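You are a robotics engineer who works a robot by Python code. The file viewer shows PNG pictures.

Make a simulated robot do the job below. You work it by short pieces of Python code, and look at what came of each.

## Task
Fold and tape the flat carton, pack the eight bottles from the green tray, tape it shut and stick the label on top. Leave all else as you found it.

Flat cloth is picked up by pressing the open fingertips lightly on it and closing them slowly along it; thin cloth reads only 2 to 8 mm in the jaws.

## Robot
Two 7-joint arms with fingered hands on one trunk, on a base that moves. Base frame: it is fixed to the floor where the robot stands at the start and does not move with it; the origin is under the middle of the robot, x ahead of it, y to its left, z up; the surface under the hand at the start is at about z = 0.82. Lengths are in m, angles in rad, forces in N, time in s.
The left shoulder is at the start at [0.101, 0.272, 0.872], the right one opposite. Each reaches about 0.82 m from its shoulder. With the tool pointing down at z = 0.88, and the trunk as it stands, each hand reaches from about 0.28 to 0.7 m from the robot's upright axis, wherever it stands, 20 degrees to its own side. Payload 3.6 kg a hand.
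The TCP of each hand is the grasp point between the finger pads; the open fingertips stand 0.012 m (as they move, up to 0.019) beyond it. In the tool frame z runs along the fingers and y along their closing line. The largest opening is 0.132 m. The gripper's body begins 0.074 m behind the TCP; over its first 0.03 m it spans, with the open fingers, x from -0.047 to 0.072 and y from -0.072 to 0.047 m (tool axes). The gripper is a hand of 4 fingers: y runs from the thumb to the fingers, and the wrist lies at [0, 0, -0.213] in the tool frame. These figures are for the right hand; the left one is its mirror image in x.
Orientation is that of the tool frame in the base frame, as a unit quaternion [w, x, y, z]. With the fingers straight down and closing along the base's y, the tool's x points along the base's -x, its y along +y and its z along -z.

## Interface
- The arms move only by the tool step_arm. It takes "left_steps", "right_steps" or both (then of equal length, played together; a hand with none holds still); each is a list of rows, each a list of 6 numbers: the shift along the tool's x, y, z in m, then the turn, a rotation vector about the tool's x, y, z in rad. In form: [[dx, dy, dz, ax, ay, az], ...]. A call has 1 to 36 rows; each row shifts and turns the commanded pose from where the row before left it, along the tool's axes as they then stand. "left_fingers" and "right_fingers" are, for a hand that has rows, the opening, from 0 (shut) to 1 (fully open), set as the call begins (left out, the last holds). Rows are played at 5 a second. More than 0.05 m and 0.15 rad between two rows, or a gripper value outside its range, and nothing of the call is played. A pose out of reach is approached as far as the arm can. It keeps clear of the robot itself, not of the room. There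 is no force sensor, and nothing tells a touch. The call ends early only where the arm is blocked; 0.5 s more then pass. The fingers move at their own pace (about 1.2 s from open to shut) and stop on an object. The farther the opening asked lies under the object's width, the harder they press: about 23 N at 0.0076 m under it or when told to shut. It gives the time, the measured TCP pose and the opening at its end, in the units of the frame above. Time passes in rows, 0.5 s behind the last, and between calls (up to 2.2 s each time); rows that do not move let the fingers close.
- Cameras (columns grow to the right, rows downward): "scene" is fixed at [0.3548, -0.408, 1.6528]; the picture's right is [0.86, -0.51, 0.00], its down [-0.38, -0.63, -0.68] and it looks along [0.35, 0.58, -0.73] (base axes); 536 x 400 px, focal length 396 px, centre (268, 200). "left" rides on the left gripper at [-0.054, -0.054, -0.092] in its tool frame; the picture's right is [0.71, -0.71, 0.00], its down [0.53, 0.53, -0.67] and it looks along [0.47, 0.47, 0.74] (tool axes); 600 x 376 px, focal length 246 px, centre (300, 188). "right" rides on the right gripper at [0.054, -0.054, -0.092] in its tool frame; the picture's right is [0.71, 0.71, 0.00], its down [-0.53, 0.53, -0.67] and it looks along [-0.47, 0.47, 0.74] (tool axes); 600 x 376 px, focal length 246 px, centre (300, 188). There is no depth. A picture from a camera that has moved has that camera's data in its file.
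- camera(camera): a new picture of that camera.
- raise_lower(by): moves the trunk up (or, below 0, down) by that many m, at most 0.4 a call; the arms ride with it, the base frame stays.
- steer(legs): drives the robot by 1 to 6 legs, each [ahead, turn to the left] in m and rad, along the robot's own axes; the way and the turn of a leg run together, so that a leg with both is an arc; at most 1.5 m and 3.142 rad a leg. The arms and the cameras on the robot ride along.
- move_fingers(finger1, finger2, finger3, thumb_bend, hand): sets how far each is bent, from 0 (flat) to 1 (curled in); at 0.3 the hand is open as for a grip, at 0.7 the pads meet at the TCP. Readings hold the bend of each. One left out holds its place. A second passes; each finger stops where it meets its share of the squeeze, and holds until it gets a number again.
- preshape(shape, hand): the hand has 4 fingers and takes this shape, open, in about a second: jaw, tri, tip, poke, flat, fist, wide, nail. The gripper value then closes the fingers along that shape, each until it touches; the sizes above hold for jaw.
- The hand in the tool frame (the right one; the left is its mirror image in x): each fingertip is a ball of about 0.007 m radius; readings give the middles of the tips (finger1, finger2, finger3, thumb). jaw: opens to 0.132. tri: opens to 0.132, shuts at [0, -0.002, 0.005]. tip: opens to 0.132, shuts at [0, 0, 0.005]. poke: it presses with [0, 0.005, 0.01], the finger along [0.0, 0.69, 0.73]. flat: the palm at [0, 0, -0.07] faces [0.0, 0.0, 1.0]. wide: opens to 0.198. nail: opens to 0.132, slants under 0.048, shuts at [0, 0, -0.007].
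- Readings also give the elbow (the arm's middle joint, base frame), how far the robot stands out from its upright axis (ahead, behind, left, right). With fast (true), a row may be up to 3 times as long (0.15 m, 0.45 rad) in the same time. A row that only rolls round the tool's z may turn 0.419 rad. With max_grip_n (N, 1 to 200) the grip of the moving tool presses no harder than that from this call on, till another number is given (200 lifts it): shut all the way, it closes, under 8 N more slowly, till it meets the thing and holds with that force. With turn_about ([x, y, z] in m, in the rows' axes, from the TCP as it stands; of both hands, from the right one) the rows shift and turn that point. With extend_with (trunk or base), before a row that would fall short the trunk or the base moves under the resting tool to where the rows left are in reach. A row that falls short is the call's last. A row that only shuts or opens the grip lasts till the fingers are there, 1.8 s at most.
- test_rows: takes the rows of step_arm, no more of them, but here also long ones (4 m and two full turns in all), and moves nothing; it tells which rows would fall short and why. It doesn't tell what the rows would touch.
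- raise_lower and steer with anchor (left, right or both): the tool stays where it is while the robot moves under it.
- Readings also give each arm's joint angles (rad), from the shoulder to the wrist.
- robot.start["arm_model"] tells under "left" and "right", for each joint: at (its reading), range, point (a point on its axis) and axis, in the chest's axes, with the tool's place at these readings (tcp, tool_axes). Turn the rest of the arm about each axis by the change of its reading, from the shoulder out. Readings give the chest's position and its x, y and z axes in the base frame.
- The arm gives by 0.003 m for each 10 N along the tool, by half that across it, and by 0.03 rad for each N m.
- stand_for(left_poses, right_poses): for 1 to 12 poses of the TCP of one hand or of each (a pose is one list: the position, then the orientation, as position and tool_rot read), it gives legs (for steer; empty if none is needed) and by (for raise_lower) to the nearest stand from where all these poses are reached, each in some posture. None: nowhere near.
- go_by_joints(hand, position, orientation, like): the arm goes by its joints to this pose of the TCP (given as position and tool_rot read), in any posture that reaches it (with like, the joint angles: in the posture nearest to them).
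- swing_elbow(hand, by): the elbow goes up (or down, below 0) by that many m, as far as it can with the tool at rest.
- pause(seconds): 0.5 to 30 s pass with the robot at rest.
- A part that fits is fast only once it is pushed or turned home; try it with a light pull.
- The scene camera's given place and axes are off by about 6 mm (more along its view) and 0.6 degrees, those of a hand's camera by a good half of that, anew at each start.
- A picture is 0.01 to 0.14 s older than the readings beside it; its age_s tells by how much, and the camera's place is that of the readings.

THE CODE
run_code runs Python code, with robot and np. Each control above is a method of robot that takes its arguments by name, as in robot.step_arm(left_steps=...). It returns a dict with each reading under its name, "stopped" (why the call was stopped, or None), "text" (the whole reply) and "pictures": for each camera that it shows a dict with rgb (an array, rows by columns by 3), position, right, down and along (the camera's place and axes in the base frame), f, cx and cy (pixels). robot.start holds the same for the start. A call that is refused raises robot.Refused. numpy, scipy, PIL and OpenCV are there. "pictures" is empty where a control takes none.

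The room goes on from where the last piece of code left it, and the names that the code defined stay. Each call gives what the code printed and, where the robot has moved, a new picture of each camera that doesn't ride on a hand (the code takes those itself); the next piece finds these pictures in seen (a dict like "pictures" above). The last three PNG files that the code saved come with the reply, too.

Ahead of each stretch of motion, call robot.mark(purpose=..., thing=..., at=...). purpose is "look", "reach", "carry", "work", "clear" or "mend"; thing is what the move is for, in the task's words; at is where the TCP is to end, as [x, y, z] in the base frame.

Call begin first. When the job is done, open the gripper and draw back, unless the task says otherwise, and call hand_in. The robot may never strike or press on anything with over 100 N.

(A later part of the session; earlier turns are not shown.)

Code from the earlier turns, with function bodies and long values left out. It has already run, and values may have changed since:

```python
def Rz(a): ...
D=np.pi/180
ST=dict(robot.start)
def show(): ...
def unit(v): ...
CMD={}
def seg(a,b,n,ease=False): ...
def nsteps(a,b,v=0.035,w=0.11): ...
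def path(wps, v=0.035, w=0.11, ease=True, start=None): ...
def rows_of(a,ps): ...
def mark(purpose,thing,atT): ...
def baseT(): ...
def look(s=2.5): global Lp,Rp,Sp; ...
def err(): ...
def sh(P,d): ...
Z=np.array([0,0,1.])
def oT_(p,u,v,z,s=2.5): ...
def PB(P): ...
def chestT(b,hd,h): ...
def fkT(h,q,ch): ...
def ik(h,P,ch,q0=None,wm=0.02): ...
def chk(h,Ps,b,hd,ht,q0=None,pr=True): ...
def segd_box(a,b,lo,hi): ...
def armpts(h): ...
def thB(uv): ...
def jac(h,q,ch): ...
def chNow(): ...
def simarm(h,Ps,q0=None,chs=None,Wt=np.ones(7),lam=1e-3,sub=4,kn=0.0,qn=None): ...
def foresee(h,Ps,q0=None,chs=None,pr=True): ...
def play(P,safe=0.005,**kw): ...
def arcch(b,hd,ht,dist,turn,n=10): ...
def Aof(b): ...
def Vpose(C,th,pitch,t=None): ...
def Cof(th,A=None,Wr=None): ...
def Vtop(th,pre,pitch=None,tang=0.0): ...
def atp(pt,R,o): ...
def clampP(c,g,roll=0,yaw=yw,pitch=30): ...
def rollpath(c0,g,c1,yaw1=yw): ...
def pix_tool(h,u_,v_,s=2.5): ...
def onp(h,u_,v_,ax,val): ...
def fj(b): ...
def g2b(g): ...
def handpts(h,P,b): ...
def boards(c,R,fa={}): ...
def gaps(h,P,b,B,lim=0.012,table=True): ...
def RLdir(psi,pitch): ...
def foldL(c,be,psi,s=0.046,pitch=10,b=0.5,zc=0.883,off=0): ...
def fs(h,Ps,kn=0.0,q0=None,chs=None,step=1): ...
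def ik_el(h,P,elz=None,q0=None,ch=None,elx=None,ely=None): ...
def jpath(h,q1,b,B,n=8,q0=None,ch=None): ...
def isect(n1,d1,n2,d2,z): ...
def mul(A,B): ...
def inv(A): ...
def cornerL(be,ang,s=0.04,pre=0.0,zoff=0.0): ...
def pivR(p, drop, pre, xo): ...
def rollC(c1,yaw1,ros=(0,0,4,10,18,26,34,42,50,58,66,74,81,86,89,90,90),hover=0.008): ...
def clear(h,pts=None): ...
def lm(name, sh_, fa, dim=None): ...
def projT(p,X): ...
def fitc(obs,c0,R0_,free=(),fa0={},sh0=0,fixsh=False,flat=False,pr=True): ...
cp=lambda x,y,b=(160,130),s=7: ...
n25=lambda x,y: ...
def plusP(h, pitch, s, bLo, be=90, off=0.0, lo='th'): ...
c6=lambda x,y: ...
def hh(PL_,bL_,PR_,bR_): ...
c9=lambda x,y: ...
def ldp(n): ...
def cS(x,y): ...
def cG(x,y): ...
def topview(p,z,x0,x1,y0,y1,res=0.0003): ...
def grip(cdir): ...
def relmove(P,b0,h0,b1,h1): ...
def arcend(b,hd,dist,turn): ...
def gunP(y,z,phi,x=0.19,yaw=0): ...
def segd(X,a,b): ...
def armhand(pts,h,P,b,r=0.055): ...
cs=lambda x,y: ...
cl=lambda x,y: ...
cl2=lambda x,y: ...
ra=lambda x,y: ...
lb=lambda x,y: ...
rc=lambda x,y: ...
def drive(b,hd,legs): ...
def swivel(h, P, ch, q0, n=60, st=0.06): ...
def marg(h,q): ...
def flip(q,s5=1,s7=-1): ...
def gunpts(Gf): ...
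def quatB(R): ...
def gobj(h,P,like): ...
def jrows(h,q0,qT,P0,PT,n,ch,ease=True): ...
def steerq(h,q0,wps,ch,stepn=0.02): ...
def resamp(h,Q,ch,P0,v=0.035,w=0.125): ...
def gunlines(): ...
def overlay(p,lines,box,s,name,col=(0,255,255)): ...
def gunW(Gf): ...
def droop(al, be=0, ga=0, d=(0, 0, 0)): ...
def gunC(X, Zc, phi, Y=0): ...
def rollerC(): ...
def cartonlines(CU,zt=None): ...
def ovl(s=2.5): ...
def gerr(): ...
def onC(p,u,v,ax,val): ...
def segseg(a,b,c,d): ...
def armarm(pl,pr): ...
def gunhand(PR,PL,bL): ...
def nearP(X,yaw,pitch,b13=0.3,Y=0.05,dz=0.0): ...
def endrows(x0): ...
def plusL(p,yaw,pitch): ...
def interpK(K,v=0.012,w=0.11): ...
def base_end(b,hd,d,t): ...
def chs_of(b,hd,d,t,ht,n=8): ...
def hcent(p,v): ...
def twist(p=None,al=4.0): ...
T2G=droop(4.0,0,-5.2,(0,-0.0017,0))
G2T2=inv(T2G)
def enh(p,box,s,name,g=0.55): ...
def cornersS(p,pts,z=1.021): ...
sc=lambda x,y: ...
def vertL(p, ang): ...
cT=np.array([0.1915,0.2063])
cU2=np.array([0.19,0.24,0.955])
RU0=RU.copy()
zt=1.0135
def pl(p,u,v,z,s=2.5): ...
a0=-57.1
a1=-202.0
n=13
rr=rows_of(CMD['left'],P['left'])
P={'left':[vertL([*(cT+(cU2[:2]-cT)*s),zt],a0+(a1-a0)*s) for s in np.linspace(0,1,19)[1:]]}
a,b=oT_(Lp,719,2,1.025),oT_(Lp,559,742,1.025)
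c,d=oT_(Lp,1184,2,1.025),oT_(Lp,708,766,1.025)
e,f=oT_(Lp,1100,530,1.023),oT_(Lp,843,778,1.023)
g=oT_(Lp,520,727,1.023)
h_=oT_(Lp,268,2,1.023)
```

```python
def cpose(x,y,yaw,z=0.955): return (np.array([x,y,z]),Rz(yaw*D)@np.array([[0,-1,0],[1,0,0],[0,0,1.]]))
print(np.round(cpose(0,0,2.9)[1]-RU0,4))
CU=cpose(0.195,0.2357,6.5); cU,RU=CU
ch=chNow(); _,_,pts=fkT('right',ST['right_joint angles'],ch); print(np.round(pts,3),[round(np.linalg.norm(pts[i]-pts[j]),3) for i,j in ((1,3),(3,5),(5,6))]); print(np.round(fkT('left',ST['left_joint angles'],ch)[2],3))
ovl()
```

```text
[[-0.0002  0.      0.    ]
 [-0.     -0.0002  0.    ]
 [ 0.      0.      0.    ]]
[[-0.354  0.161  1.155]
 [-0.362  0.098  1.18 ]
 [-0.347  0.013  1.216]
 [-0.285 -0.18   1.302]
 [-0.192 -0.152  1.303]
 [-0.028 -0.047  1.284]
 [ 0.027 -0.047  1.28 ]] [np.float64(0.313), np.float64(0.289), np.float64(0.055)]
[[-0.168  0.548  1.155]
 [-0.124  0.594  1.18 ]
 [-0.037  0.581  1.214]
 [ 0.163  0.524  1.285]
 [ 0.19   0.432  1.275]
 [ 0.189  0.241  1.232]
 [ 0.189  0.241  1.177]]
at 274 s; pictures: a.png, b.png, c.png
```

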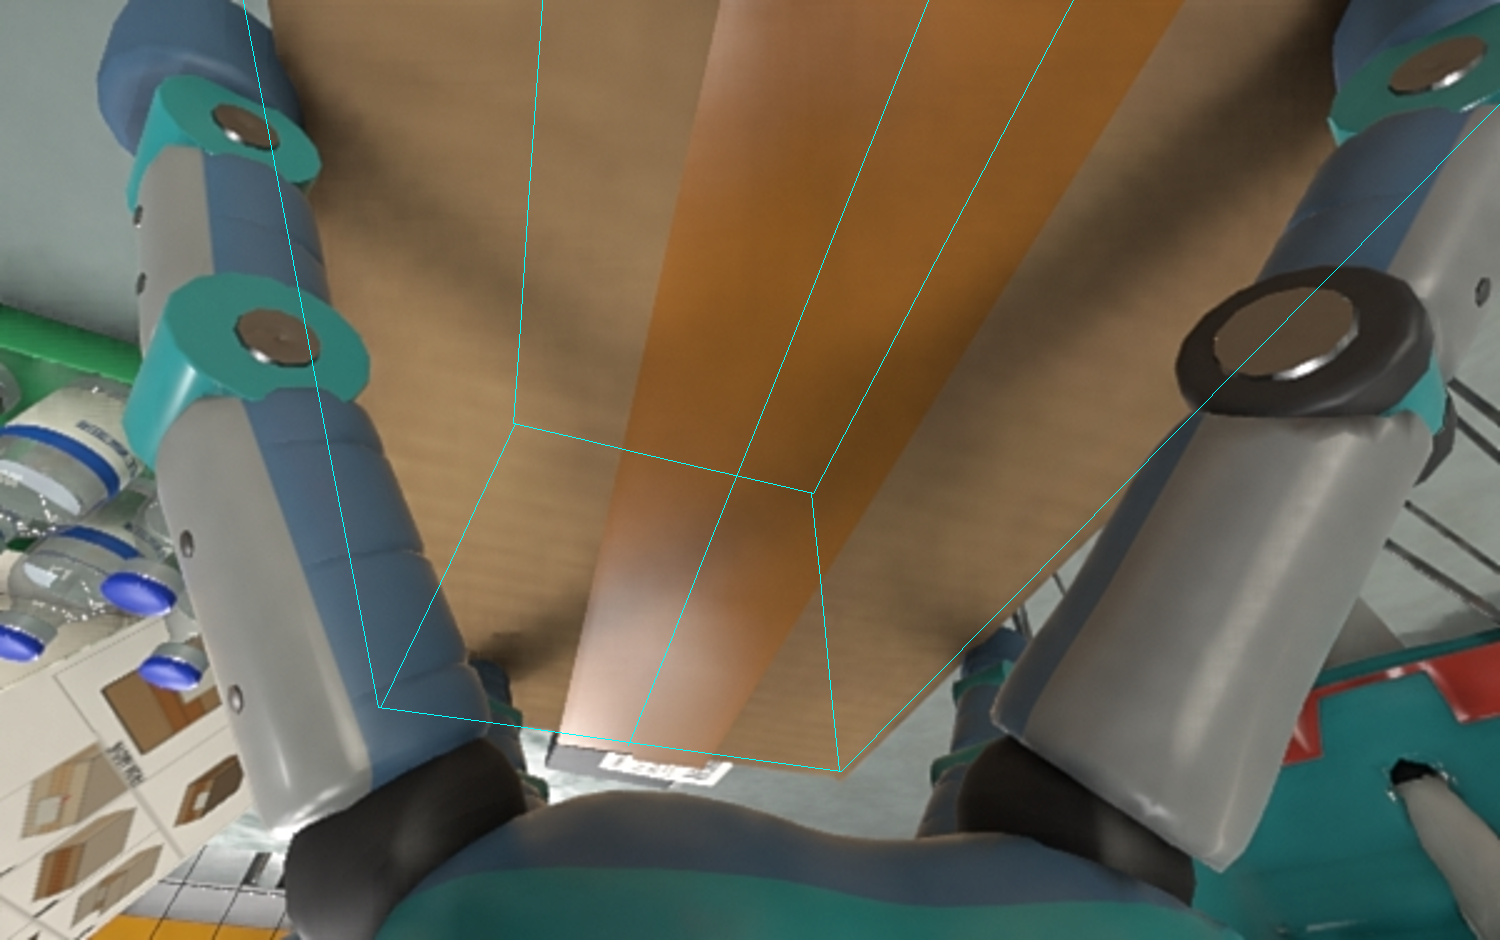

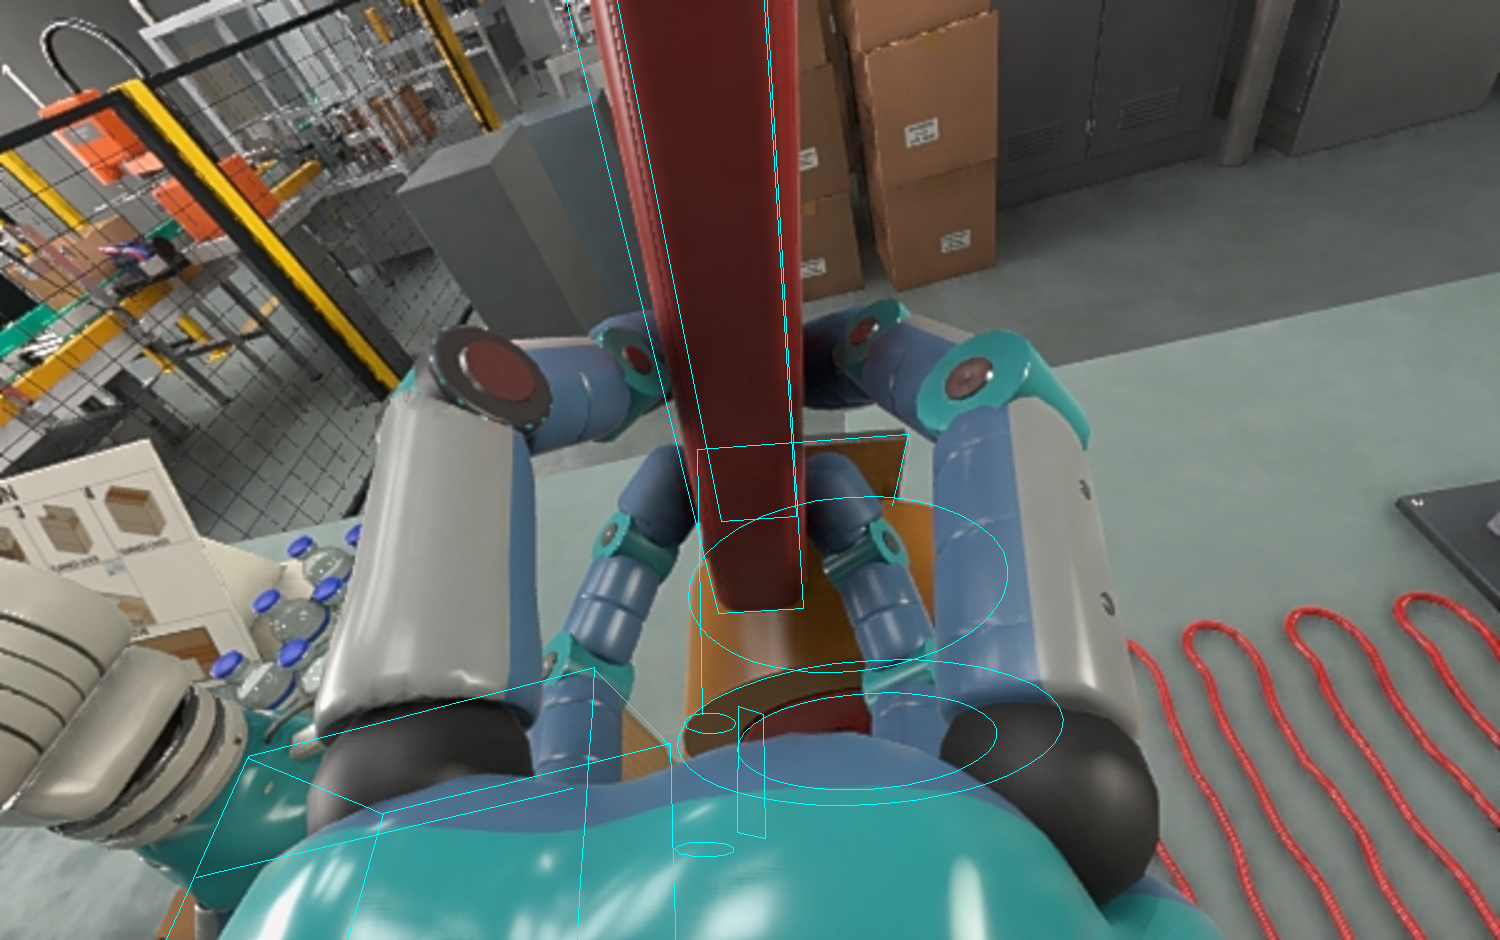

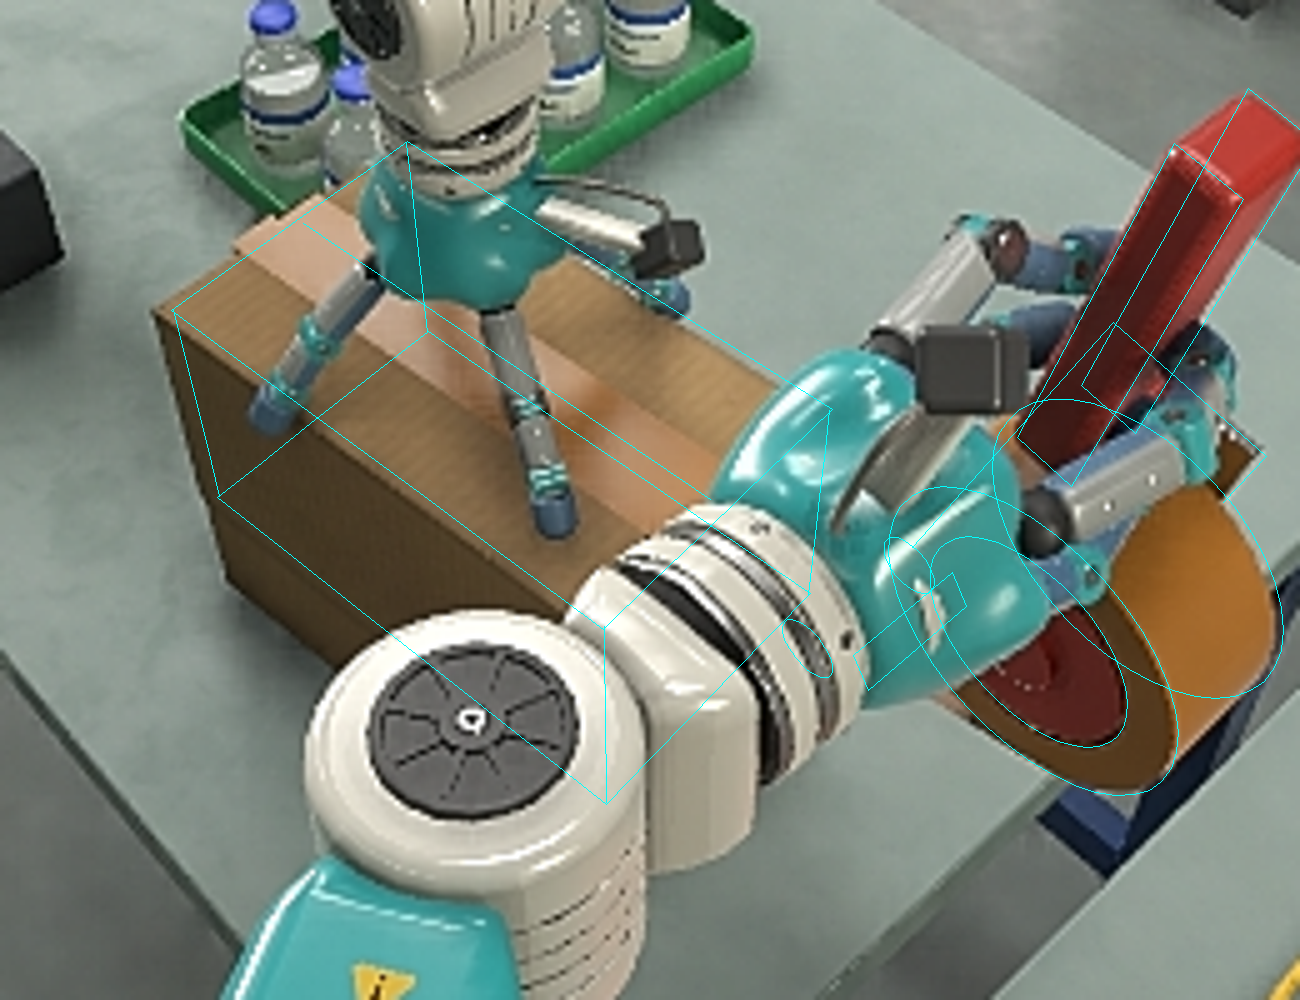

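```python
import itertools,time
def gunIn(C,X,Zc,phi,Y=0):
    a=np.array([np.sin(phi*D),0,np.cos(phi*D)]); b=np.array([-np.cos(phi*D),0,np.sin(phi*D)])
    return mul(mul(C,(np.array([X,Y,Zc]),np.stack([a,b,np.cross(a,b)],1))),G2T2)
KS=[(-0.2,0.06,-10),(-0.135,0.01,-8),(-0.135,0.08,-8),(-0.07,0.08,-5),(0,0.08,0),(0.06,0.08,15),(0.12,0.08,40),(0.14,0.07,56),(0.137,0.01,54),(0.137,0.0,38)]
def evalR(d,l,psi,ht,z=0.955,q0=None,pr=False):
    ch=chestT((0,0),0,ht); C=cpose(d,l,psi,z); q=np.array(ST['right_joint angles'] if q0 is None else q0)
    _,p,R,_=jac('right',q,ch); Ps=[]; prev=(p,R)
    for k in KS: T=gunIn(C,*k); Ps.append(T)
    pre=seg((p,R),Ps[0],6)
    o=simarm('right',pre+Ps,q0=q,chs=[ch],sub=3)[5:]
    Q=np.array([x[0] for x in o]); E=max(x[2] for x in o); M=min(marg('right',x).min() for x in Q)
    if pr:
        for x in o: print(np.round(x[0],2),'elb',np.round(x[1][3],2),'wr',np.round(x[1][5],2),round(x[2],4))
    return E,M,Q[:,1].min(),abs(Q[:,5]).min(),Q[:,3].min(),Q[:,3].max(),abs(np.diff(Q,axis=0)).max()
t0=time.time(); res=[]
for psi,d,l,ht in itertools.product((25,35,45,60),(0.55,0.6,0.65,0.7),(-0.2,-0.1,0.0),(0.305,0.45)):
    r=evalR(d,l,psi,ht); res.append(((psi,d,l,ht),r))
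    if r[0]<0.002 and r[1]>0.08 and r[2]>0.2: print((psi,d,l,ht),np.round(r,2))
print(time.time()-t0)
```

```text
(25, 0.55, -0.2, 0.305) [0.   0.18 0.39 0.02 1.37 2.33 0.56]
(25, 0.6, -0.2, 0.305) [0.   0.32 0.44 0.11 1.09 2.19 0.47]
(25, 0.65, -0.2, 0.305) [0.   0.37 0.46 0.02 0.64 2.03 0.55]
(25, 0.65, -0.2, 0.45) [0.   0.12 0.36 0.06 0.49 1.97 0.53]
(35, 0.55, -0.1, 0.305) [0.   0.27 0.22 0.03 1.28 2.25 0.48]
(35, 0.6, -0.2, 0.305) [0.   0.14 0.6  0.12 0.34 2.37 0.8 ]
(35, 0.6, -0.1, 0.305) [0.   0.4  0.28 0.08 0.93 2.12 0.44]
(45, 0.55, -0.1, 0.305) [0.   0.08 0.36 0.11 0.83 2.43 0.6 ]
4.650745153427124
at 274 s; pictures: none, as the robot has not moved
```

```python
def holdL(C,X0=0.085,Y0=-0.057,tau=45,beta=45,roll=0,Zc=0.081):
    z=np.array([-np.sin(tau*D)*np.sin(beta*D),np.sin(tau*D)*np.cos(beta*D),-np.cos(tau*D)]); up=unit(Z-z*z[2]); R=np.stack([np.cross(up,z),up,z],1)@Rz(roll*D)
    return mul(C,(np.array([X0,Y0,Zc]),R))
def inbase(d,l,psi,z=0.955):
    b,hd=baseT(); p=b+(Rz(hd)@np.array([d,l,0]))[:2]; return cpose(p[0],p[1],psi+hd/D,z)
def dense(P0,Ps,v=0.04,w=0.14):
    o=[]
    for P in Ps: o+=seg(P0,P,max(1,nsteps(P0,P,v,w))); P0=P
    return o
def cand(d,l,psi,z=0.955,KS=KS,pr=True,**hk):
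    C=inbase(d,l,psi,z); PR=[gunIn(C,*k) for k in KS]; H=holdL(C,**hk)
    up=sh(H,[0,0,0.05]); Ld=dense(CMD['left'],[up,H]); oL=simarm('left',Ld); qL,pL,eL=oL[-1]
    Rd=dense(CMD['right'],PR[:1]); q1=simarm('right',Rd)[-1][0]; oR=simarm('right',PR,q0=q1,sub=6)
    gl=[]
    for P,(q,pts,e) in zip(PR,oR):
        X,Rr,N=gunpts(mul(P,T2G)); dg=np.min([segd(X,pL[i],pL[j]) for i,j in((1,3),(3,5),(5,6))],0)-Rr-0.055
        gl.append((gunhand(P,H,0.68)[0],hh(H,0.68,P,0.6)[0],dg.min(),armhand(pL,'right',P,0.6)[0],armarm(pL,pts)))
    print((d,l,psi),'L q',np.round(qL,2),'e %.3f'%eL,'elbC',np.round((pL[3]-C[0])@C[1],2),'clear',np.round(np.min(gl,0),3))
    Q=np.array([o[0] for o in oR]); print('   R e %.3f marg %.2f q2min %.2f q4 %.2f..%.2f'%(max(o[2] for o in oR),min(marg('right',q).min() for q in Q),Q[:,1].min(),Q[:,3].min(),Q[:,3].max()),'q6',np.round(Q[:,5],2))
    r=robot.test_rows(right_steps=rows_of(CMD['right'],[CMD['right']]*2+PR),left_steps=rows_of(CMD['left'],[up,H]+[H]*len(PR)))
    print('   ',r['text'][:420].replace('\n',' | '))
for c in [(0.6,-0.1,35),(0.58,-0.1,40),(0.56,-0.1,45),(0.58,-0.05,45),(0.6,-0.15,30),(0.6,-0.05,40)]: cand(*c)
```

```text
(0.6, -0.1, 35) L q [ 1.68 -0.4  -1.52  0.03 -0.57  2.01  0.71] e 0.319 elbC [0.32 0.19 0.17] clear [ 0.009  0.085  0.016 -0.084 -0.109]
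   R e 0.000 marg 0.41 q2min 0.27 q4 0.93..2.11 q6 [ 0.47  0.14  0.18 -0.09 -0.38 -0.76 -1.2  -1.38 -1.45 -1.34]
    left hand would fall short: row 1 (row 1: the arm is stretched; short by 0.079 m and 1.396 rad; another posture of the arm reaches the last pose; with extend_with the robot looks for a place from which the rows are in reach) | left fingertips at the last pose, as now bent (base frame): [[0.603, 0.028, 1.038], [0.657, -0.066, 1.113], [0.764, -0.044, 1.039], [0.714, 0.061, 0.976]] | right fingertips at the last pose, as no
(0.58, -0.1, 40) L q [ 1.77  0.59 -1.76  1.04 -0.36  0.97  1.86] e 0.000 elbC [ 0.47 -0.09  0.29] clear [0.009 0.085 0.048 0.069 0.167]
   R e 0.000 marg 0.26 q2min 0.32 q4 0.83..2.26 q6 [ 0.6   0.26  0.3   0.02 -0.28 -0.68 -1.2  -1.43 -1.51 -1.35]
    every row is in reach | left fingertips at the last pose, as now bent (base frame): [[0.571, 0.027, 1.038], [0.634, -0.062, 1.113], [0.739, -0.03, 1.039], [0.68, 0.07, 0.976]] | right fingertips at the last pose, as now bent (base frame): [[0.539, 0.103, 1.159], [0.546, 0.086, 1.135], [0.534, 0.11, 1.121], [0.53, 0.126, 1.144]]
(0.56, -0.1, 45) L q [ 1.86  0.69 -1.86  1.33 -0.32  0.74  1.96] e 0.000 elbC [ 0.47 -0.15  0.32] clear [0.009 0.085 0.053 0.083 0.198]
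   R e 0.000 marg 0.12 q2min 0.37 q4 0.72..2.40 q6 [ 0.73  0.37  0.4   0.12 -0.18 -0.6  -1.19 -1.47 -1.56 -1.36]
    every row is in reach | left fingertips at the last pose, as now bent (base frame): [[0.541, 0.025, 1.038], [0.61, -0.058, 1.113], [0.713, -0.017, 1.039], [0.645, 0.078, 0.976]] | right fingertips at the last pose, as now bent (base frame): [[0.502, 0.098, 1.159], [0.511, 0.082, 1.135], [0.496, 0.104, 1.121], [0.491, 0.12, 1.144]]
(0.58, -0.05, 45) L q [ 1.81  0.77 -1.84  1.26 -0.32  0.85  1.88] e 0.000 elbC [ 0.47 -0.12  0.31] clear [0.009 0.085 0.053 0.083 0.169]
   R e 0.000 marg 0.31 q2min 0.26 q4 0.62..2.20 q6 [ 0.69  0.3   0.34  0.06 -0.25 -0.64 -1.14 -1.37 -1.44 -1.29]
    every row is in reach | left fingertips at the last pose, as now bent (base frame): [[0.572, 0.069, 1.038], [0.642, -0.014, 1.113], [0.744, 0.027, 1.039], [0.676, 0.122, 0.976]] | right fingertips at the last pose, as now bent (base frame): [[0.534, 0.142, 1.159], [0.542, 0.126, 1.135], [0.528, 0.148, 1.121], [0.522, 0.164, 1.144]]
(0.6, -0.15, 30) L q [ 1.74 -0.32 -1.13  0.03 -1.02  2.01  1.03] e 0.254 elbC [0.35 0.17 0.21] clear [ 0.009  0.085 -0.04  -0.077 -0.085]
   R e 0.000 marg 0.36 q2min 0.34 q4 1.03..2.15 q6 [ 0.42  0.11  0.15 -0.11 -0.41 -0.8  -1.25 -1.43 -1.5  -1.38]
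    left hand would fall short: row 1, 2, 3, 4, 5, 6, 7, 8, 9, 10, 11, 12 (row 1: the arm is stretched; short by 0.117 m and 1.658 rad; no clear posture reaches the last pose from here; it does with the base 0.1 m ahead and 0.0 to the left; it does with the tool turned by [0.192, -0.401, 0.262] rad about the base axes; with extend_with the robot looks for a place from which the rows are in reach) | left fingertips at the l
(0.6, -0.05, 40) L q [ 1.72  0.64 -1.73  0.95 -0.38  1.09  1.79] e 0.000 elbC [ 0.46 -0.06  0.28] clear [0.009 0.085 0.021 0.049 0.133]
   R e 0.000 marg 0.45 q2min 0.21 q4 0.76..2.05 q6 [ 0.55  0.19  0.23 -0.04 -0.34 -0.71 -1.14 -1.32 -1.39 -1.27]
    every row is in reach | left fingertips at the last pose, as now bent (base frame): [[0.603, 0.071, 1.038], [0.665, -0.018, 1.113], [0.77, 0.013, 1.039], [0.711, 0.114, 0.976]] | right fingertips at the last pose, as now bent (base frame): [[0.571, 0.146, 1.159], [0.578, 0.13, 1.135], [0.566, 0.153, 1.121], [0.561, 0.169, 1.144]]
at 274 s; pictures: scene
```

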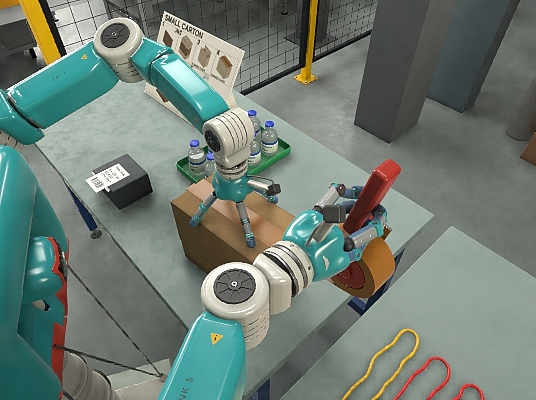

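```python
c3=np.array([0.20,0.23])
mark('mend','carton',[c3[0],c3[1],zt])
P={'left':[vertL([*(cU2[:2]+(c3-cU2[:2])*s),zt],-202+s*83) for s in np.linspace(0,1,12)[1:]]}
play(P)
show(); print(ST['left_bend']); err(); look()
```

```text
left elbow z 1.283..1.301 end [0.15 0.51 1.3 ] q [ 1.96  0.64 -1.8   1.44 -1.07  1.26  0.98] min|q6| 1.26 margin 0.67 (j6) err 0.000 {}
left T [0.1989 0.2295 1.0147] z [-0.0002  0.0011 -1.    ] x [-0.4888 -0.8724 -0.0009] q [ 1.98  0.64 -1.81  1.45 -1.05  1.25  0.98] w 0.1172 elbow [0.1468 0.5069 1.3068]
right T [ 0.1858 -0.0467  1.2655] z [ 0.9976  0.0076 -0.0683] x [ 0.0403 -0.8697  0.492 ] q [ 1.87  1.29 -1.57  1.98  0.35 -0.56 -2.  ] w 0.0295 elbow [-0.2836 -0.1805  1.3   ]
stopped None t 277.3 base [-0.2831  0.3684  0.    ] -25.694761760218253 chest [-0.277   0.3627  1.1543] [ 0.97  -0.244 -0.028] [0.622, 0.257, 0.387, 0.565] [-0.431, 0.244]
[0.16, 0.0, 0.15, 0.03]
left pos [0.1989 0.2295 1.0147] err mm [-1.1 -0.5  1.2] rot err [ 0.001  0.    -0.005] w 0.1172 bend [0.16, 0.0, 0.15, 0.03] q [ 1.98  0.64 -1.81  1.45 -1.05  1.25  0.98] elb z 1.3068
right pos [ 0.1858 -0.0467  1.2655] err mm [ 0.1  0.6 -2.3] rot err [ 0.003  0.    -0.004] w 0.0295 bend [0.63, 0.61, 0.63, 0.61] q [ 1.87  1.29 -1.57  1.98  0.35 -0.56 -2.  ] elb z 1.3
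at 277 s; pictures: scene, a.png, b.png, c.png
```

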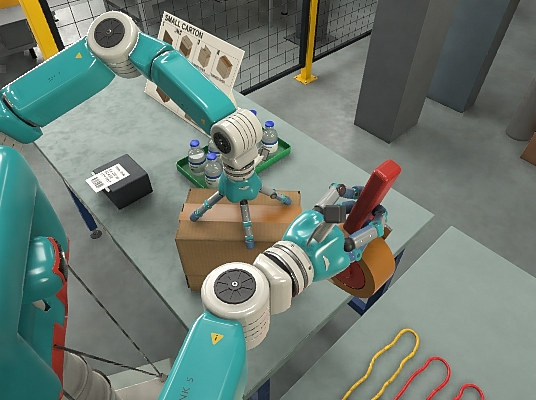

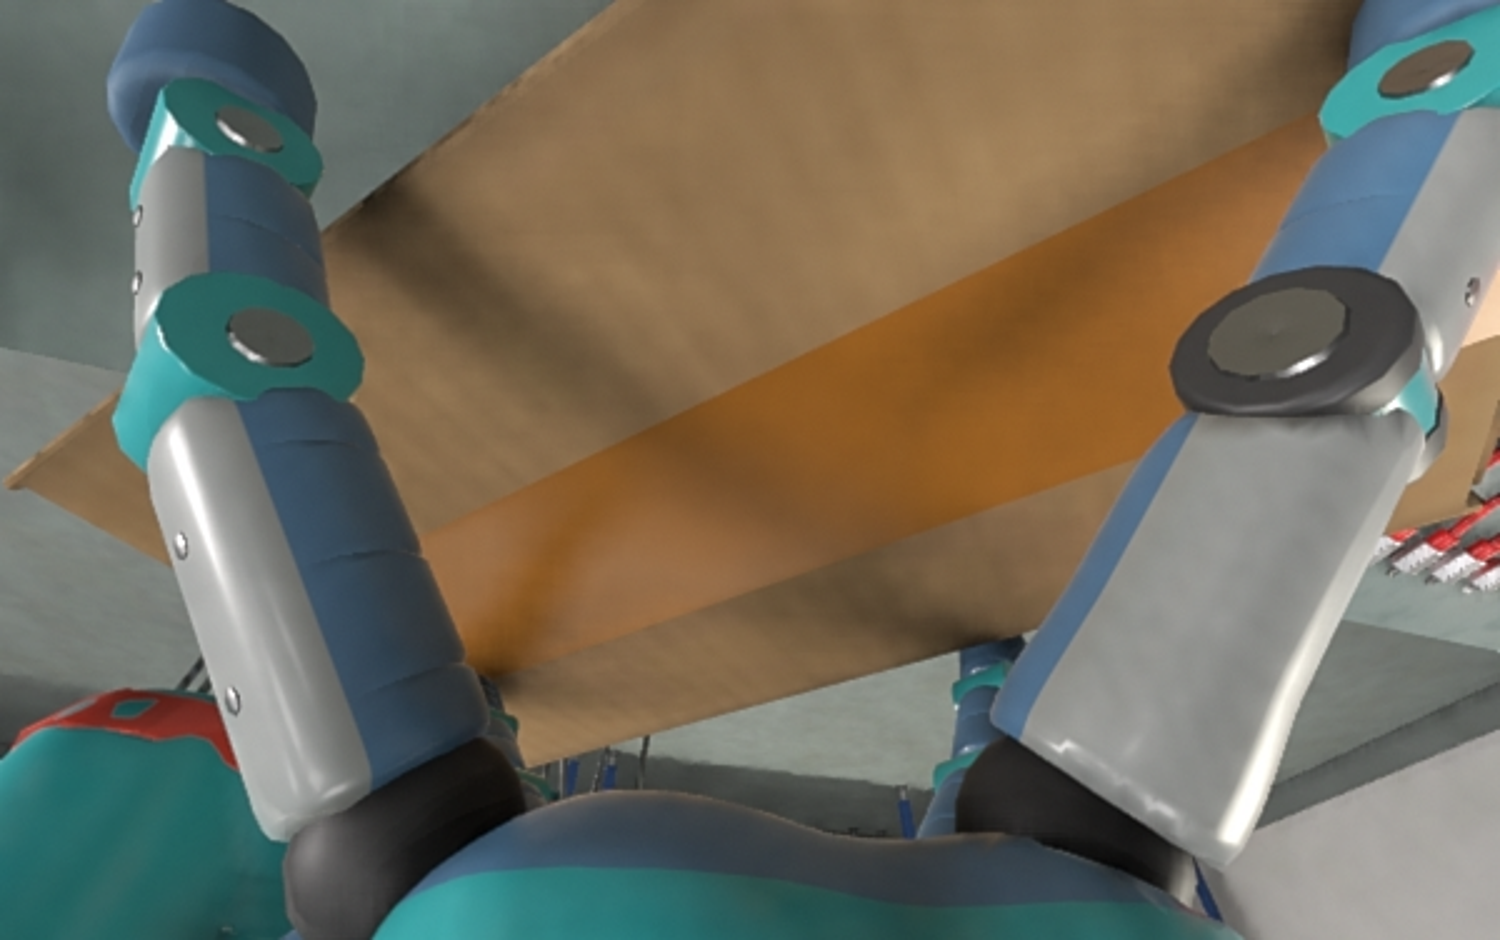

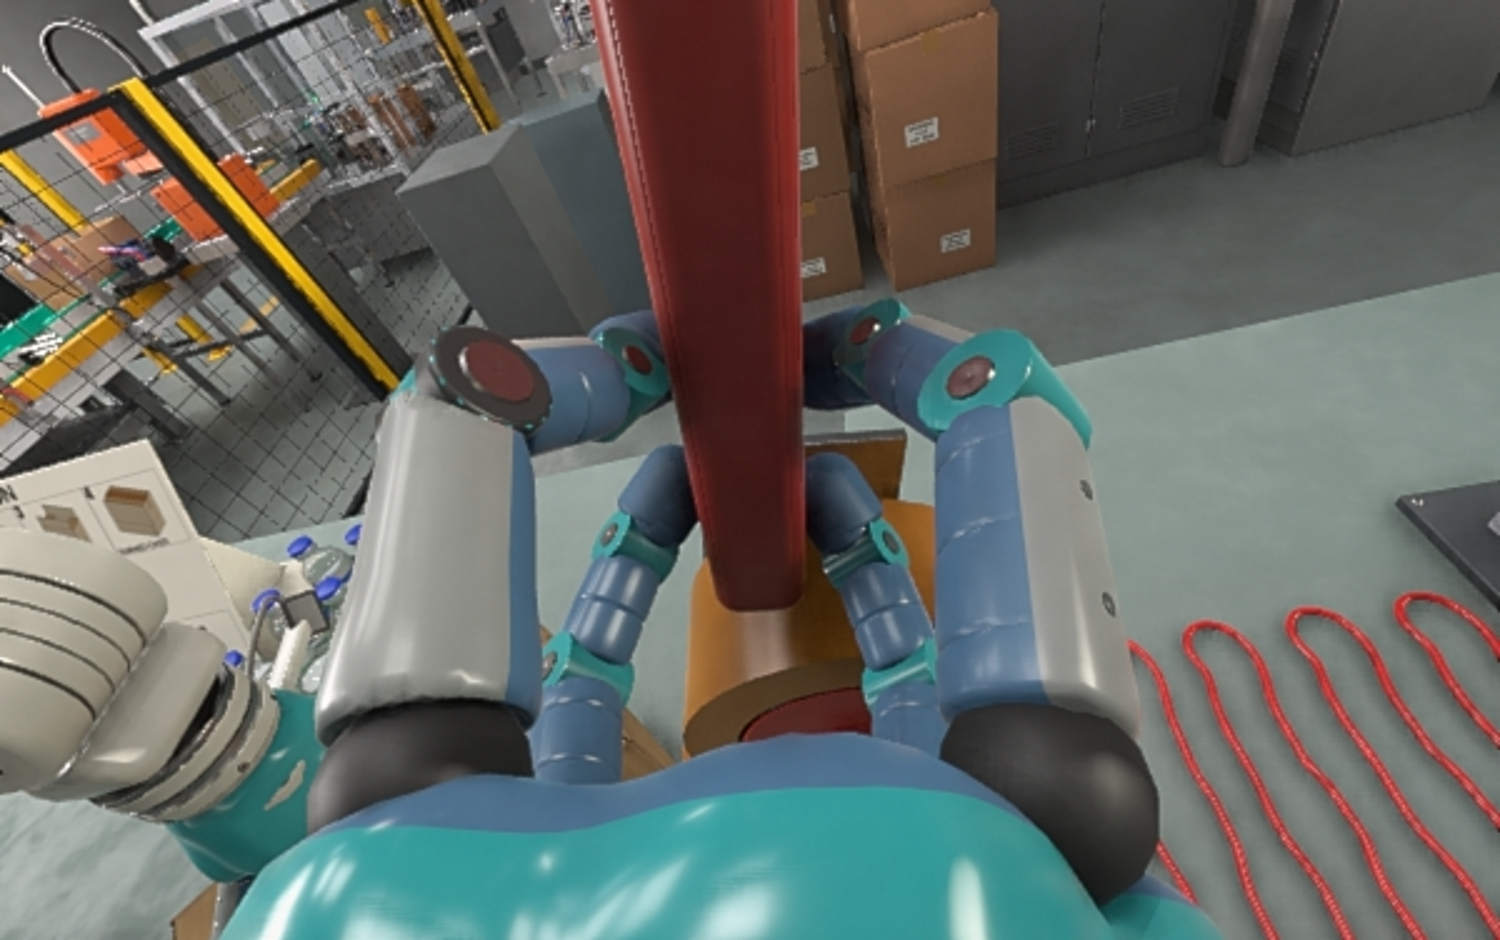

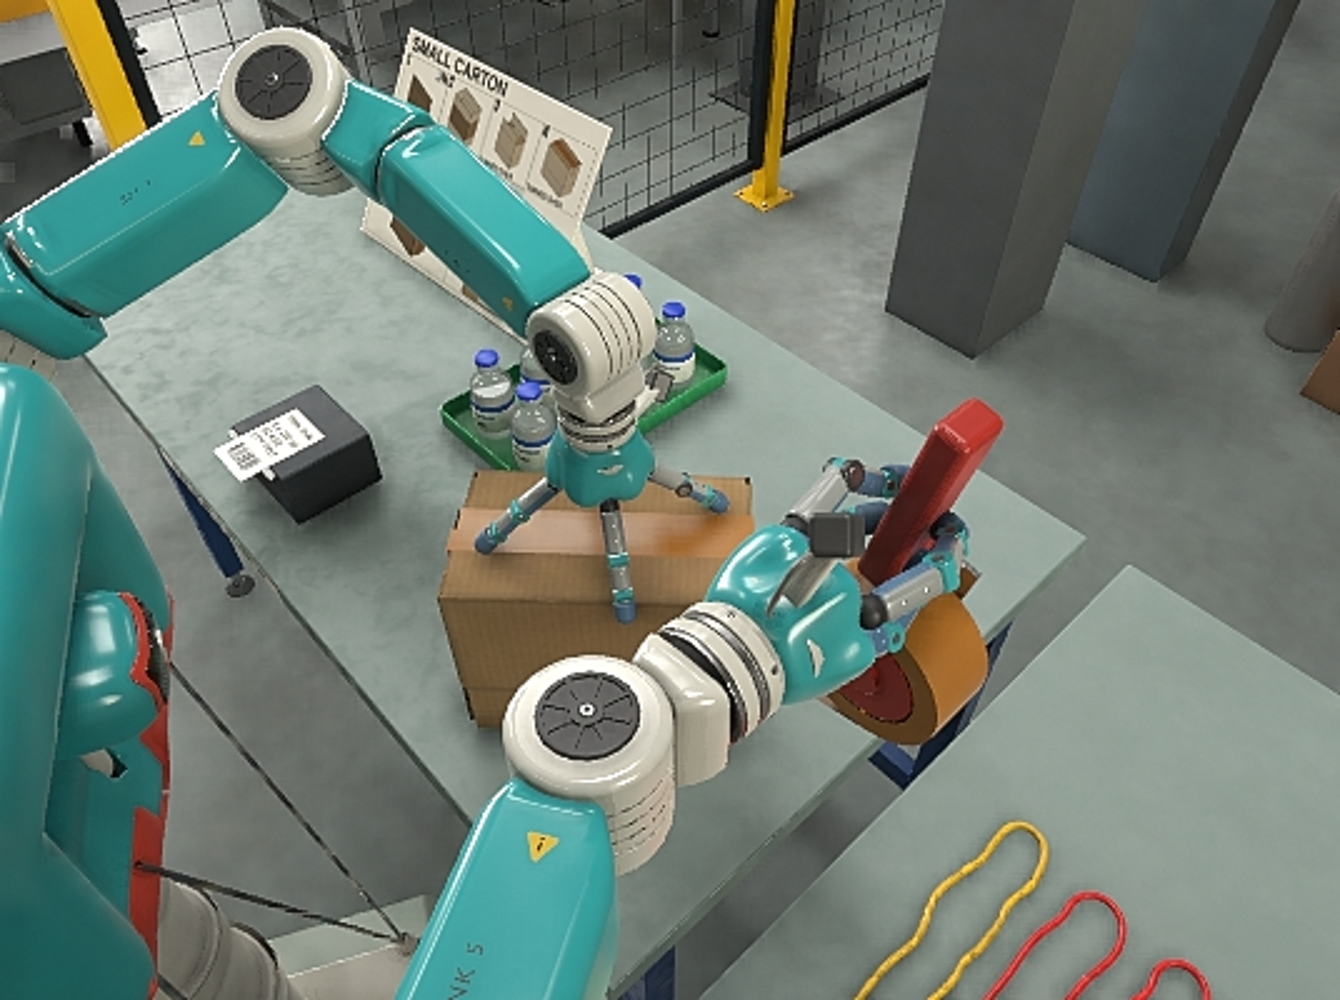

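```python
def yawof(a,b): d=a-b; return np.degrees(np.arctan2(d[1],d[0]))-90
a,b=oT_(Lp,425,534,1.025),oT_(Lp,1318,117,1.025); c,d=oT_(Lp,500,671,1.025),oT_(Lp,1138,459,1.025); print(yawof(a,b),yawof(c,d))
e,f=oT_(Lp,530,768,1.023),oT_(Lp,1020,635,1.023); g,h_=oT_(Lp,6,486,1.023),oT_(Lp,618,1,1.023); print(yawof(e,f),yawof(g,h_),g)
S=[oT_(Sp,*uv,1.023) for uv in ((440,596),(473,471),(751,477))]; print(np.round(S,4),yawof(S[1],S[2]))
yw=(yawof(a,b)+yawof(c,d)+yawof(e,f)+yawof(g,h_))/4; R_=cpose(0,0,yw)[1]
print(yw,[np.round(x@R_,4)[:2] for x in (a,b,c,d,e,f,g,h_,*S)], np.round(oT_(Lp,1470,505,1.023)@R_,4))
```

```text
44.82063240975867 44.022043267500294
44.840053124938066 45.89316611654172 [0.1599 0.36   1.023 ]
[[0.0565 0.2644 1.023 ]
 [0.1567 0.3624 1.023 ]
 [0.3342 0.1898 1.023 ]] 45.812386457089445
44.89397372968469 [array([ 0.0834, -0.3224]), array([-0.0623, -0.3222]), array([ 0.1067, -0.2786]), array([-0.038 , -0.2764]), array([ 0.1431, -0.2291]), array([-0.008 , -0.2289]), array([ 0.1421, -0.3674]), array([ 0.0018, -0.3698]), array([ 0.1474, -0.2267]), array([ 0.1461, -0.3668]), array([-0.1014, -0.3708])] [-0.0917 -0.2315  1.023 ]
at 277 s; pictures: none, as the robot has not moved
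```

```python
CU=cpose(0.197,0.2256,44.9); cU,RU=CU
b0,h0=baseT(); h0/=D
KS=[(-0.165,0.06,-4),(-0.135,0.01,-4),(-0.135,0.08,-4),(-0.07,0.08,0),(0,0.08,5),(0.06,0.08,18),(0.12,0.08,40),(0.14,0.07,54),(0.137,0.01,52),(0.137,0.0,38)]
def rel(b,hd,C=None):
    C=C or CU; v=(Rz(-hd*D)@np.array([*(C[0][:2]-b),0]))[:2]; return round(v[0],3),round(v[1],3),round(np.degrees(np.arctan2(C[1][1,0],C[1][0,0]))-90-hd,1)
for legs in ([(-0.09,20)],[(-0.09,23)],[(-0.09,26)],[(-0.1,22)],[(0,26),(-0.09,0)],[(0,38),(-0.09,-14)]):
    b,hd=b0,h0
    for d_,t_ in legs: b,hd=base_end(b,hd,d_,t_)
    print(legs,np.round(b,3),round(hd,1)); cand(*rel(b,hd),KS=KS)
```

```text
[(-0.09, 20)] [-0.373  0.379] -5.7
(np.float64(0.583), np.float64(-0.096), np.float64(50.6)) L q [ 1.82  0.71 -1.79  1.34 -0.47  0.69  2.13] e 0.000 elbC [ 0.47 -0.19  0.31] clear [0.009 0.085 0.053 0.083 0.198]
   R e 0.000 marg 0.08 q2min 0.54 q4 0.72..2.43 q6 [ 0.74  0.56  0.59  0.27 -0.04 -0.42 -0.99 -1.31 -1.38 -1.17]
    every row is in reach | left fingertips at the last pose, as now bent (base frame): [[0.553, 0.015, 1.038], [0.63, -0.061, 1.117], [0.726, -0.01, 1.039], [0.651, 0.079, 0.975]] | right fingertips at the last pose, as now bent (base frame): [[0.507, 0.084, 1.159], [0.517, 0.069, 1.135], [0.5, 0.09, 1.121], [0.493, 0.104, 1.144]]
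[(-0.09, 23)] [-0.374  0.375] -2.7
(np.float64(0.577), np.float64(-0.122), np.float64(47.6)) L q [ 1.81  0.63 -1.76  1.26 -0.46  0.74  2.1 ] e 0.000 elbC [ 0.47 -0.17  0.3 ] clear [0.009 0.085 0.053 0.083 0.198]
   R e 0.000 marg 0.05 q2min 0.55 q4 0.88..2.46 q6 [ 0.66  0.5   0.53  0.23 -0.08 -0.47 -1.04 -1.36 -1.44 -1.23]
    every row is in reach | left fingertips at the last pose, as now bent (base frame): [[0.547, -0.004, 1.038], [0.62, -0.084, 1.117], [0.719, -0.038, 1.039], [0.648, 0.054, 0.975]] | right fingertips at the last pose, as now bent (base frame): [[0.504, 0.067, 1.159], [0.513, 0.051, 1.135], [0.498, 0.073, 1.121], [0.492, 0.088, 1.144]]
[(-0.09, 26)] [-0.374  0.37 ] 0.3
(np.float64(0.57), np.float64(-0.148), np.float64(44.6)) L q [ 1.8   0.56 -1.74  1.17 -0.45  0.79  2.07] e 0.000 elbC [ 0.47 -0.16  0.29] clear [0.009 0.085 0.053 0.083 0.198]
   R e 0.000 marg 0.02 q2min 0.56 q4 1.01..2.49 q6 [ 0.6   0.45  0.48  0.19 -0.11 -0.51 -1.1  -1.42 -1.51 -1.29]
    every row is in reach | left fingertips at the last pose, as now bent (base frame): [[0.541, -0.023, 1.038], [0.609, -0.107, 1.117], [0.71, -0.066, 1.039], [0.644, 0.03, 0.975]] | right fingertips at the last pose, as now bent (base frame): [[0.502, 0.05, 1.159], [0.51, 0.034, 1.135], [0.496, 0.056, 1.121], [0.49, 0.072, 1.144]]
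[(-0.1, 22)] [-0.383  0.379] -3.7
(np.float64(0.589), np.float64(-0.115), np.float64(48.6)) L q [ 1.8   0.63 -1.76  1.22 -0.46  0.76  2.09] e 0.000 elbC [ 0.47 -0.17  0.3 ] clear [0.009 0.085 0.053 0.083 0.198]
   R e 0.000 marg 0.08 q2min 0.57 q4 0.72..2.43 q6 [ 0.74  0.56  0.6   0.27 -0.04 -0.42 -0.99 -1.31 -1.38 -1.17]
    every row is in reach | left fingertips at the last pose, as now bent (base frame): [[0.558, -0.002, 1.038], [0.632, -0.08, 1.117], [0.731, -0.033, 1.039], [0.658, 0.058, 0.975]] | right fingertips at the last pose, as now bent (base frame): [[0.514, 0.069, 1.159], [0.524, 0.053, 1.135], [0.508, 0.075, 1.121], [0.501, 0.09, 1.144]]
[(0, 26), (-0.09, 0)] [-0.377  0.35 ] 0.3
(np.float64(0.573), np.float64(-0.128), np.float64(44.6)) L q [ 1.79  0.6  -1.74  1.19 -0.45  0.81  2.04] e 0.000 elbC [ 0.47 -0.15  0.29] clear [0.009 0.085 0.053 0.083 0.198]
   R e 0.000 marg 0.09 q2min 0.50 q4 1.04..2.43 q6 [ 0.55  0.4   0.44  0.14 -0.16 -0.55 -1.11 -1.41 -1.5  -1.3 ]
    every row is in reach | left fingertips at the last pose, as now bent (base frame): [[0.548, -0.005, 1.038], [0.617, -0.088, 1.117], [0.718, -0.048, 1.039], [0.652, 0.048, 0.975]] | right fingertips at the last pose, as now bent (base frame): [[0.509, 0.069, 1.159], [0.518, 0.052, 1.135], [0.504, 0.075, 1.121], [0.498, 0.09, 1.144]]
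[(0, 38), (-0.09, -14)] [-0.376  0.344] -1.7
(np.float64(0.577), np.float64(-0.101), np.float64(46.6)) L q [ 1.79  0.68 -1.76  1.27 -0.45  0.78  2.05] e 0.000 elbC [ 0.47 -0.16  0.3 ] clear [0.009 0.085 0.053 0.083 0.198]
   R e 0.000 marg 0.13 q2min 0.46 q4 0.98..2.38 q6 [ 0.56  0.41  0.44  0.14 -0.16 -0.54 -1.09 -1.37 -1.46 -1.27]
    every row is in reach | left fingertips at the last pose, as now bent (base frame): [[0.554, 0.018, 1.038], [0.626, -0.063, 1.117], [0.725, -0.019, 1.039], [0.656, 0.074, 0.975]] | right fingertips at the last pose, as now bent (base frame): [[0.513, 0.09, 1.159], [0.522, 0.074, 1.135], [0.507, 0.096, 1.121], [0.501, 0.111, 1.144]]
at 277 s; pictures: scene
```

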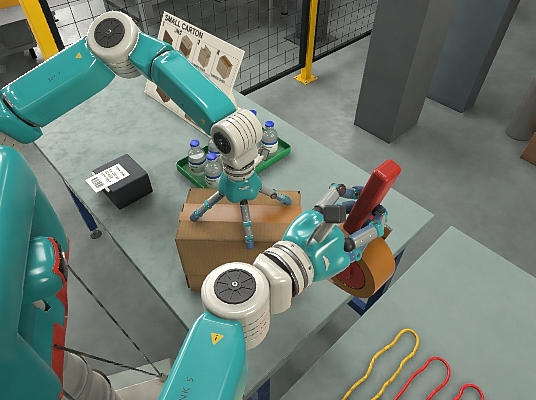

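```python
LEG=(-0.113,25.0); b1,h1=base_end(b0,h0,*LEG); print(b1,h1,rel(b1,h1))
FA={'bX+':90,'bX-':90,'bY+':90,'bY-':90}
Bd=boards(cU,RU,FA)
for roll in (0,-45,45):
  for Y0 in (-0.055,):
    H=holdL(CU,Y0=Y0,roll=roll,Zc=0.083); X,Rr,N=handpts('left',H,0.69); Xc=(X-cU)@RU; ins=(abs(Xc[:,1])<0.072); i=np.where(ins,Xc[:,2]-Rr,1).argmin()
    print(roll,Y0,'low',N[i],np.round(Xc[i],3),round(Xc[i,2]-Rr[i],4),'cam',np.round(Xc[-3],3),min(gunhand(gunC(x,0.081,ph),H,0.69) for x,ph in [(0.05,15),(0.07,20),(0.09,25),(0.11,35),(0.13,45),(0.14,54)]),gaps('left',H,0.69,Bd))
def B2(b,hd): return (np.array([b[0],b[1],0.]),Rz(hd*D))
def pre(P,bN,hN):
    b,hd=baseT(); return mul(mul(B2(b,hd/D),inv(B2(bN,hN))),P)
H=holdL(CU,Y0=-0.055,roll=-45,Zc=0.083)
upL=sh(CMD['left'],[0,0,0.04])
P=path({'left':[pre(sh(H,[0,0,0.045]),b1,h1)],'right':[pre(gunC(-0.175,0.10,-4),b1,h1)]},start={'left':upL,'right':CMD['right']},w=0.115)
oL=fs('left',[upL]+P['left'],step=3); oR=fs('right',P['right'],step=2)
print([ (gunhand(P['right'][i],P['left'][i],0.4)[0],round(armarm(oL[i+1][1],oR[i][1]),2),gaps('left',P['left'][i],0.2,Bd)) for i in range(0,len(oR),2)])
```

```text
[-0.3962  0.3771] -0.6947617602182525 (np.float64(0.595), np.float64(-0.144), np.float64(45.6))
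0 -0.055 low th.tip [ 0.088 -0.058  0.073] 0.0652 cam [ 0.197 -0.091  0.111] (0.006, 'roller', 'f1.m') {'wX+': (10, 'th.m'), 'bX+': (1, 'th.tip'), 'wY-': (-2, 'th.m'), 'bY-': (-3, 'th.tip')}
-45 -0.055 low f3.tip [ 0.081 -0.061  0.075] 0.0672 cam [ 0.186 -0.048  0.149] (0.003, 'plate', 'f1.m') {'wX+': (7, 'th.m'), 'bX+': (3, 'f3.tip'), 'wY-': (1, 'f3.d'), 'bY-': (-1, 'th.tip')}
45 -0.055 low f1.tip [ 0.091 -0.051  0.075] 0.0672 cam [ 0.17  -0.14   0.095] (0.003, 'plate', 'f2.m') {'wX+': (7, 'f1.m'), 'bX+': (3, 'th.tip'), 'wY-': (1, 'th.d'), 'bY-': (-1, 'f1.tip')}
0 [0.2   0.23  1.054] q [ 2.03  0.65 -1.78  1.41 -1.01  1.33  0.95] elb [0.14 0.51 1.32] wr [0.2  0.23 1.21] {} 
3 [0.201 0.216 1.056] q [ 2.    0.6  -1.78  1.27 -0.91  1.38  1.06] elb [0.14 0.49 1.31] wr [0.22 0.22 1.21] {} 
6 [0.203 0.196 1.06 ] q [ 1.97  0.52 -1.78  1.07 -0.77  1.45  1.24] elb [0.14 0.47 1.3 ] wr [0.24 0.2  1.21] {} 
9 [0.205 0.172 1.065] q [ 1.92  0.45 -1.77  0.87 -0.63  1.5   1.5 ] elb [0.14 0.45 1.28] wr [0.26 0.19 1.21] {} 
12 [0.207 0.146 1.07 ] q [ 1.89  0.42 -1.77  0.77 -0.49  1.46  1.83] elb [0.14 0.45 1.26] wr [0.27 0.19 1.21] {} 
15 [0.21  0.12  1.075] q [ 1.87  0.45 -1.77  0.8  -0.39  1.31  2.18] elb [0.15 0.45 1.26] wr [0.28 0.19 1.2 ] {} 
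18 [0.212 0.099 1.079] q [ 1.88  0.49 -1.8   0.9  -0.31  1.11  2.49] elb [0.15 0.46 1.27] wr [0.27 0.18 1.2 ] {} 
21 [0.213 0.083 1.082] q [ 1.91  0.51 -1.84  0.99 -0.26  0.95  2.72] elb [0.15 0.47 1.27] wr [0.26 0.18 1.19] {} 
22 [0.213 0.079 1.083] q [ 1.92  0.51 -1.85  1.01 -0.25  0.9   2.78] elb [0.15 0.47 1.28] wr [0.26 0.18 1.19] {} 
0 [ 0.188 -0.052  1.268] q [ 1.86  1.29 -1.57  1.95  0.35 -0.52 -2.01] elb [-0.29 -0.18  1.3 ] wr [ 0.03 -0.06  1.28] {} 
2 [ 0.193 -0.064  1.267] q [ 1.85  1.3  -1.58  1.9   0.34 -0.44 -2.03] elb [-0.29 -0.18  1.3 ] wr [ 0.04 -0.07  1.28] {} 
4 [ 0.199 -0.08   1.266] q [ 1.83  1.3  -1.59  1.83  0.33 -0.34 -2.04] elb [-0.29 -0.18  1.29] wr [ 0.04 -0.09  1.28] {} 
6 [ 0.207 -0.098  1.266] q [ 1.82  1.3  -1.6   1.74  0.32 -0.21 -2.06] elb [-0.29 -0.18  1.29] wr [ 0.05 -0.11  1.28] {} 
8 [ 0.216 -0.119  1.265] q [ 1.81  1.29 -1.62  1.63  0.32 -0.08 -2.08] elb [-0.28 -0.18  1.29] wr [ 0.06 -0.14  1.27] {} 
10 [ 0.225 -0.141  1.264] q [ 1.8   1.26 -1.64  1.5   0.31  0.07 -2.09] elb [-0.27 -0.18  1.28] wr [ 0.07 -0.17  1.27] {} 
12 [ 0.234 -0.162  1.263] q [ 1.78  1.22 -1.66  1.36  0.3   0.22 -2.09] elb [-0.26 -0.18  1.28] wr [ 0.08 -0.2   1.27] {} 
14 [ 0.242 -0.183  1.262] q [ 1.77  1.17 -1.67  1.19  0.28  0.37 -2.09] elb [-0.25 -0.18  1.27] wr [ 0.09 -0.22  1.27] {} 
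16 [ 0.25  -0.201  1.261] q [ 1.75  1.1  -1.68  1.02  0.27  0.52 -2.09] elb [-0.23 -0.17  1.27] wr [ 0.1  -0.25  1.27] {} 
18 [ 0.257 -0.217  1.26 ] q [ 1.73  1.03 -1.69  0.83  0.27  0.66 -2.08] elb [-0.21 -0.16  1.26] wr [ 0.11 -0.27  1.27] {} 
20 [ 0.262 -0.229  1.26 ] q [ 1.71  0.95 -1.7   0.63  0.26  0.8  -2.06] elb [-0.19 -0.15  1.25] wr [ 0.11 -0.28  1.27] {} 
21 [ 0.264 -0.234  1.259] q [ 1.7   0.9  -1.7   0.52  0.26  0.87 -2.05] elb [-0.17 -0.14  1.24] wr [ 0.12 -0.29  1.27] {} 
[(0.133, np.float64(0.22), {}), (0.134, np.float64(0.23), {}), (0.137, np.float64(0.25), {}), (0.142, np.float64(0.26), {'bY-': (9, 'th.tip')}), (0.151, np.float64(0.28), {'bX-': (8, 'th.tip'), 'bY-': (4, 'th.tip')}), (0.164, np.float64(0.31), {'bX-': (4, 'th.tip'), 'bY-': (1, 'th.tip')}), (0.179, np.float64(0.33), {'bY+': (11, 'th.tip'), 'bX-': (2, 'th.tip'), 'bY-': (-1, 'th.tip')}), (0.187, np.float64(0.35), {'bY+': (-1, 'th.tip'), 'bX-': (5, 'th.tip'), 'bY-': (2, 'th.tip')}), (0.189, np.float64(0.36), {'bY+': (2, 'th.tip'), 'bX-': (10, 'th.tip')}), (0.193, np.float64(0.37), {'bY+': (6, 'th.tip')}), (0.198, np.float64(0.38), {'wY+': (10, 'th.tip'), 'bY+': (9, 'th.tip')})]
at 277 s; pictures: none, as the robot has not moved
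```

```python
LEG=(-0.106,25.0); b1,h1=base_end(b0,h0,*LEG); print(b1,h1,rel(b1,h1)); ch1=chestT(b1,h1,0.305)
GP=[gunC(x,0.081,ph) for x,ph in [(0.03,10),(0.05,15),(0.07,20),(0.09,25),(0.11,35),(0.13,45),(0.14,54)]]
out=[]
for tau,beta,roll,X0 in itertools.product((40,45,50,55),(15,25,35,45),(-45,-20,0,20,45),(0.085,0.10)):
    H=holdL(CU,X0=X0,Y0=-0.058,tau=tau,beta=beta,roll=roll,Zc=0.083); X,Rr,N=handpts('left',H,0.69); Xc=(X-cU)@RU; ins=(abs(Xc[:,1])<0.075); i=np.where(ins,Xc[:,2]-Rr,1).argmin()
    g=min(gunhand(P_,H,0.69) for P_ in GP)[0]; w=H[0]-0.213*H[1][:,2]; dist=np.linalg.norm(w-(ch1[0]+ch1[1]@np.array([0.04,0.272,0.027])))
    if g>=0.011 and dist<0.565 and 'tip' in N[i]: out.append((tau,beta,roll,X0,g,round(dist,3),N[i],np.round(Xc[i,:2],3).tolist(),round(Xc[i,2]-Rr[i],4)))
for o in out: print(o)
```

```text
[-0.3895  0.3755] -0.6947617602182525 (np.float64(0.588), np.float64(-0.143), np.float64(45.6))
(45, 45, 20, 0.085, 0.011, np.float64(0.543), 'th.tip', [0.085, -0.063], np.float64(0.0656))
(50, 45, 20, 0.085, 0.011, np.float64(0.539), 'th.tip', [0.084, -0.062], np.float64(0.0654))
at 277 s; pictures: none, as the robot has not moved
```

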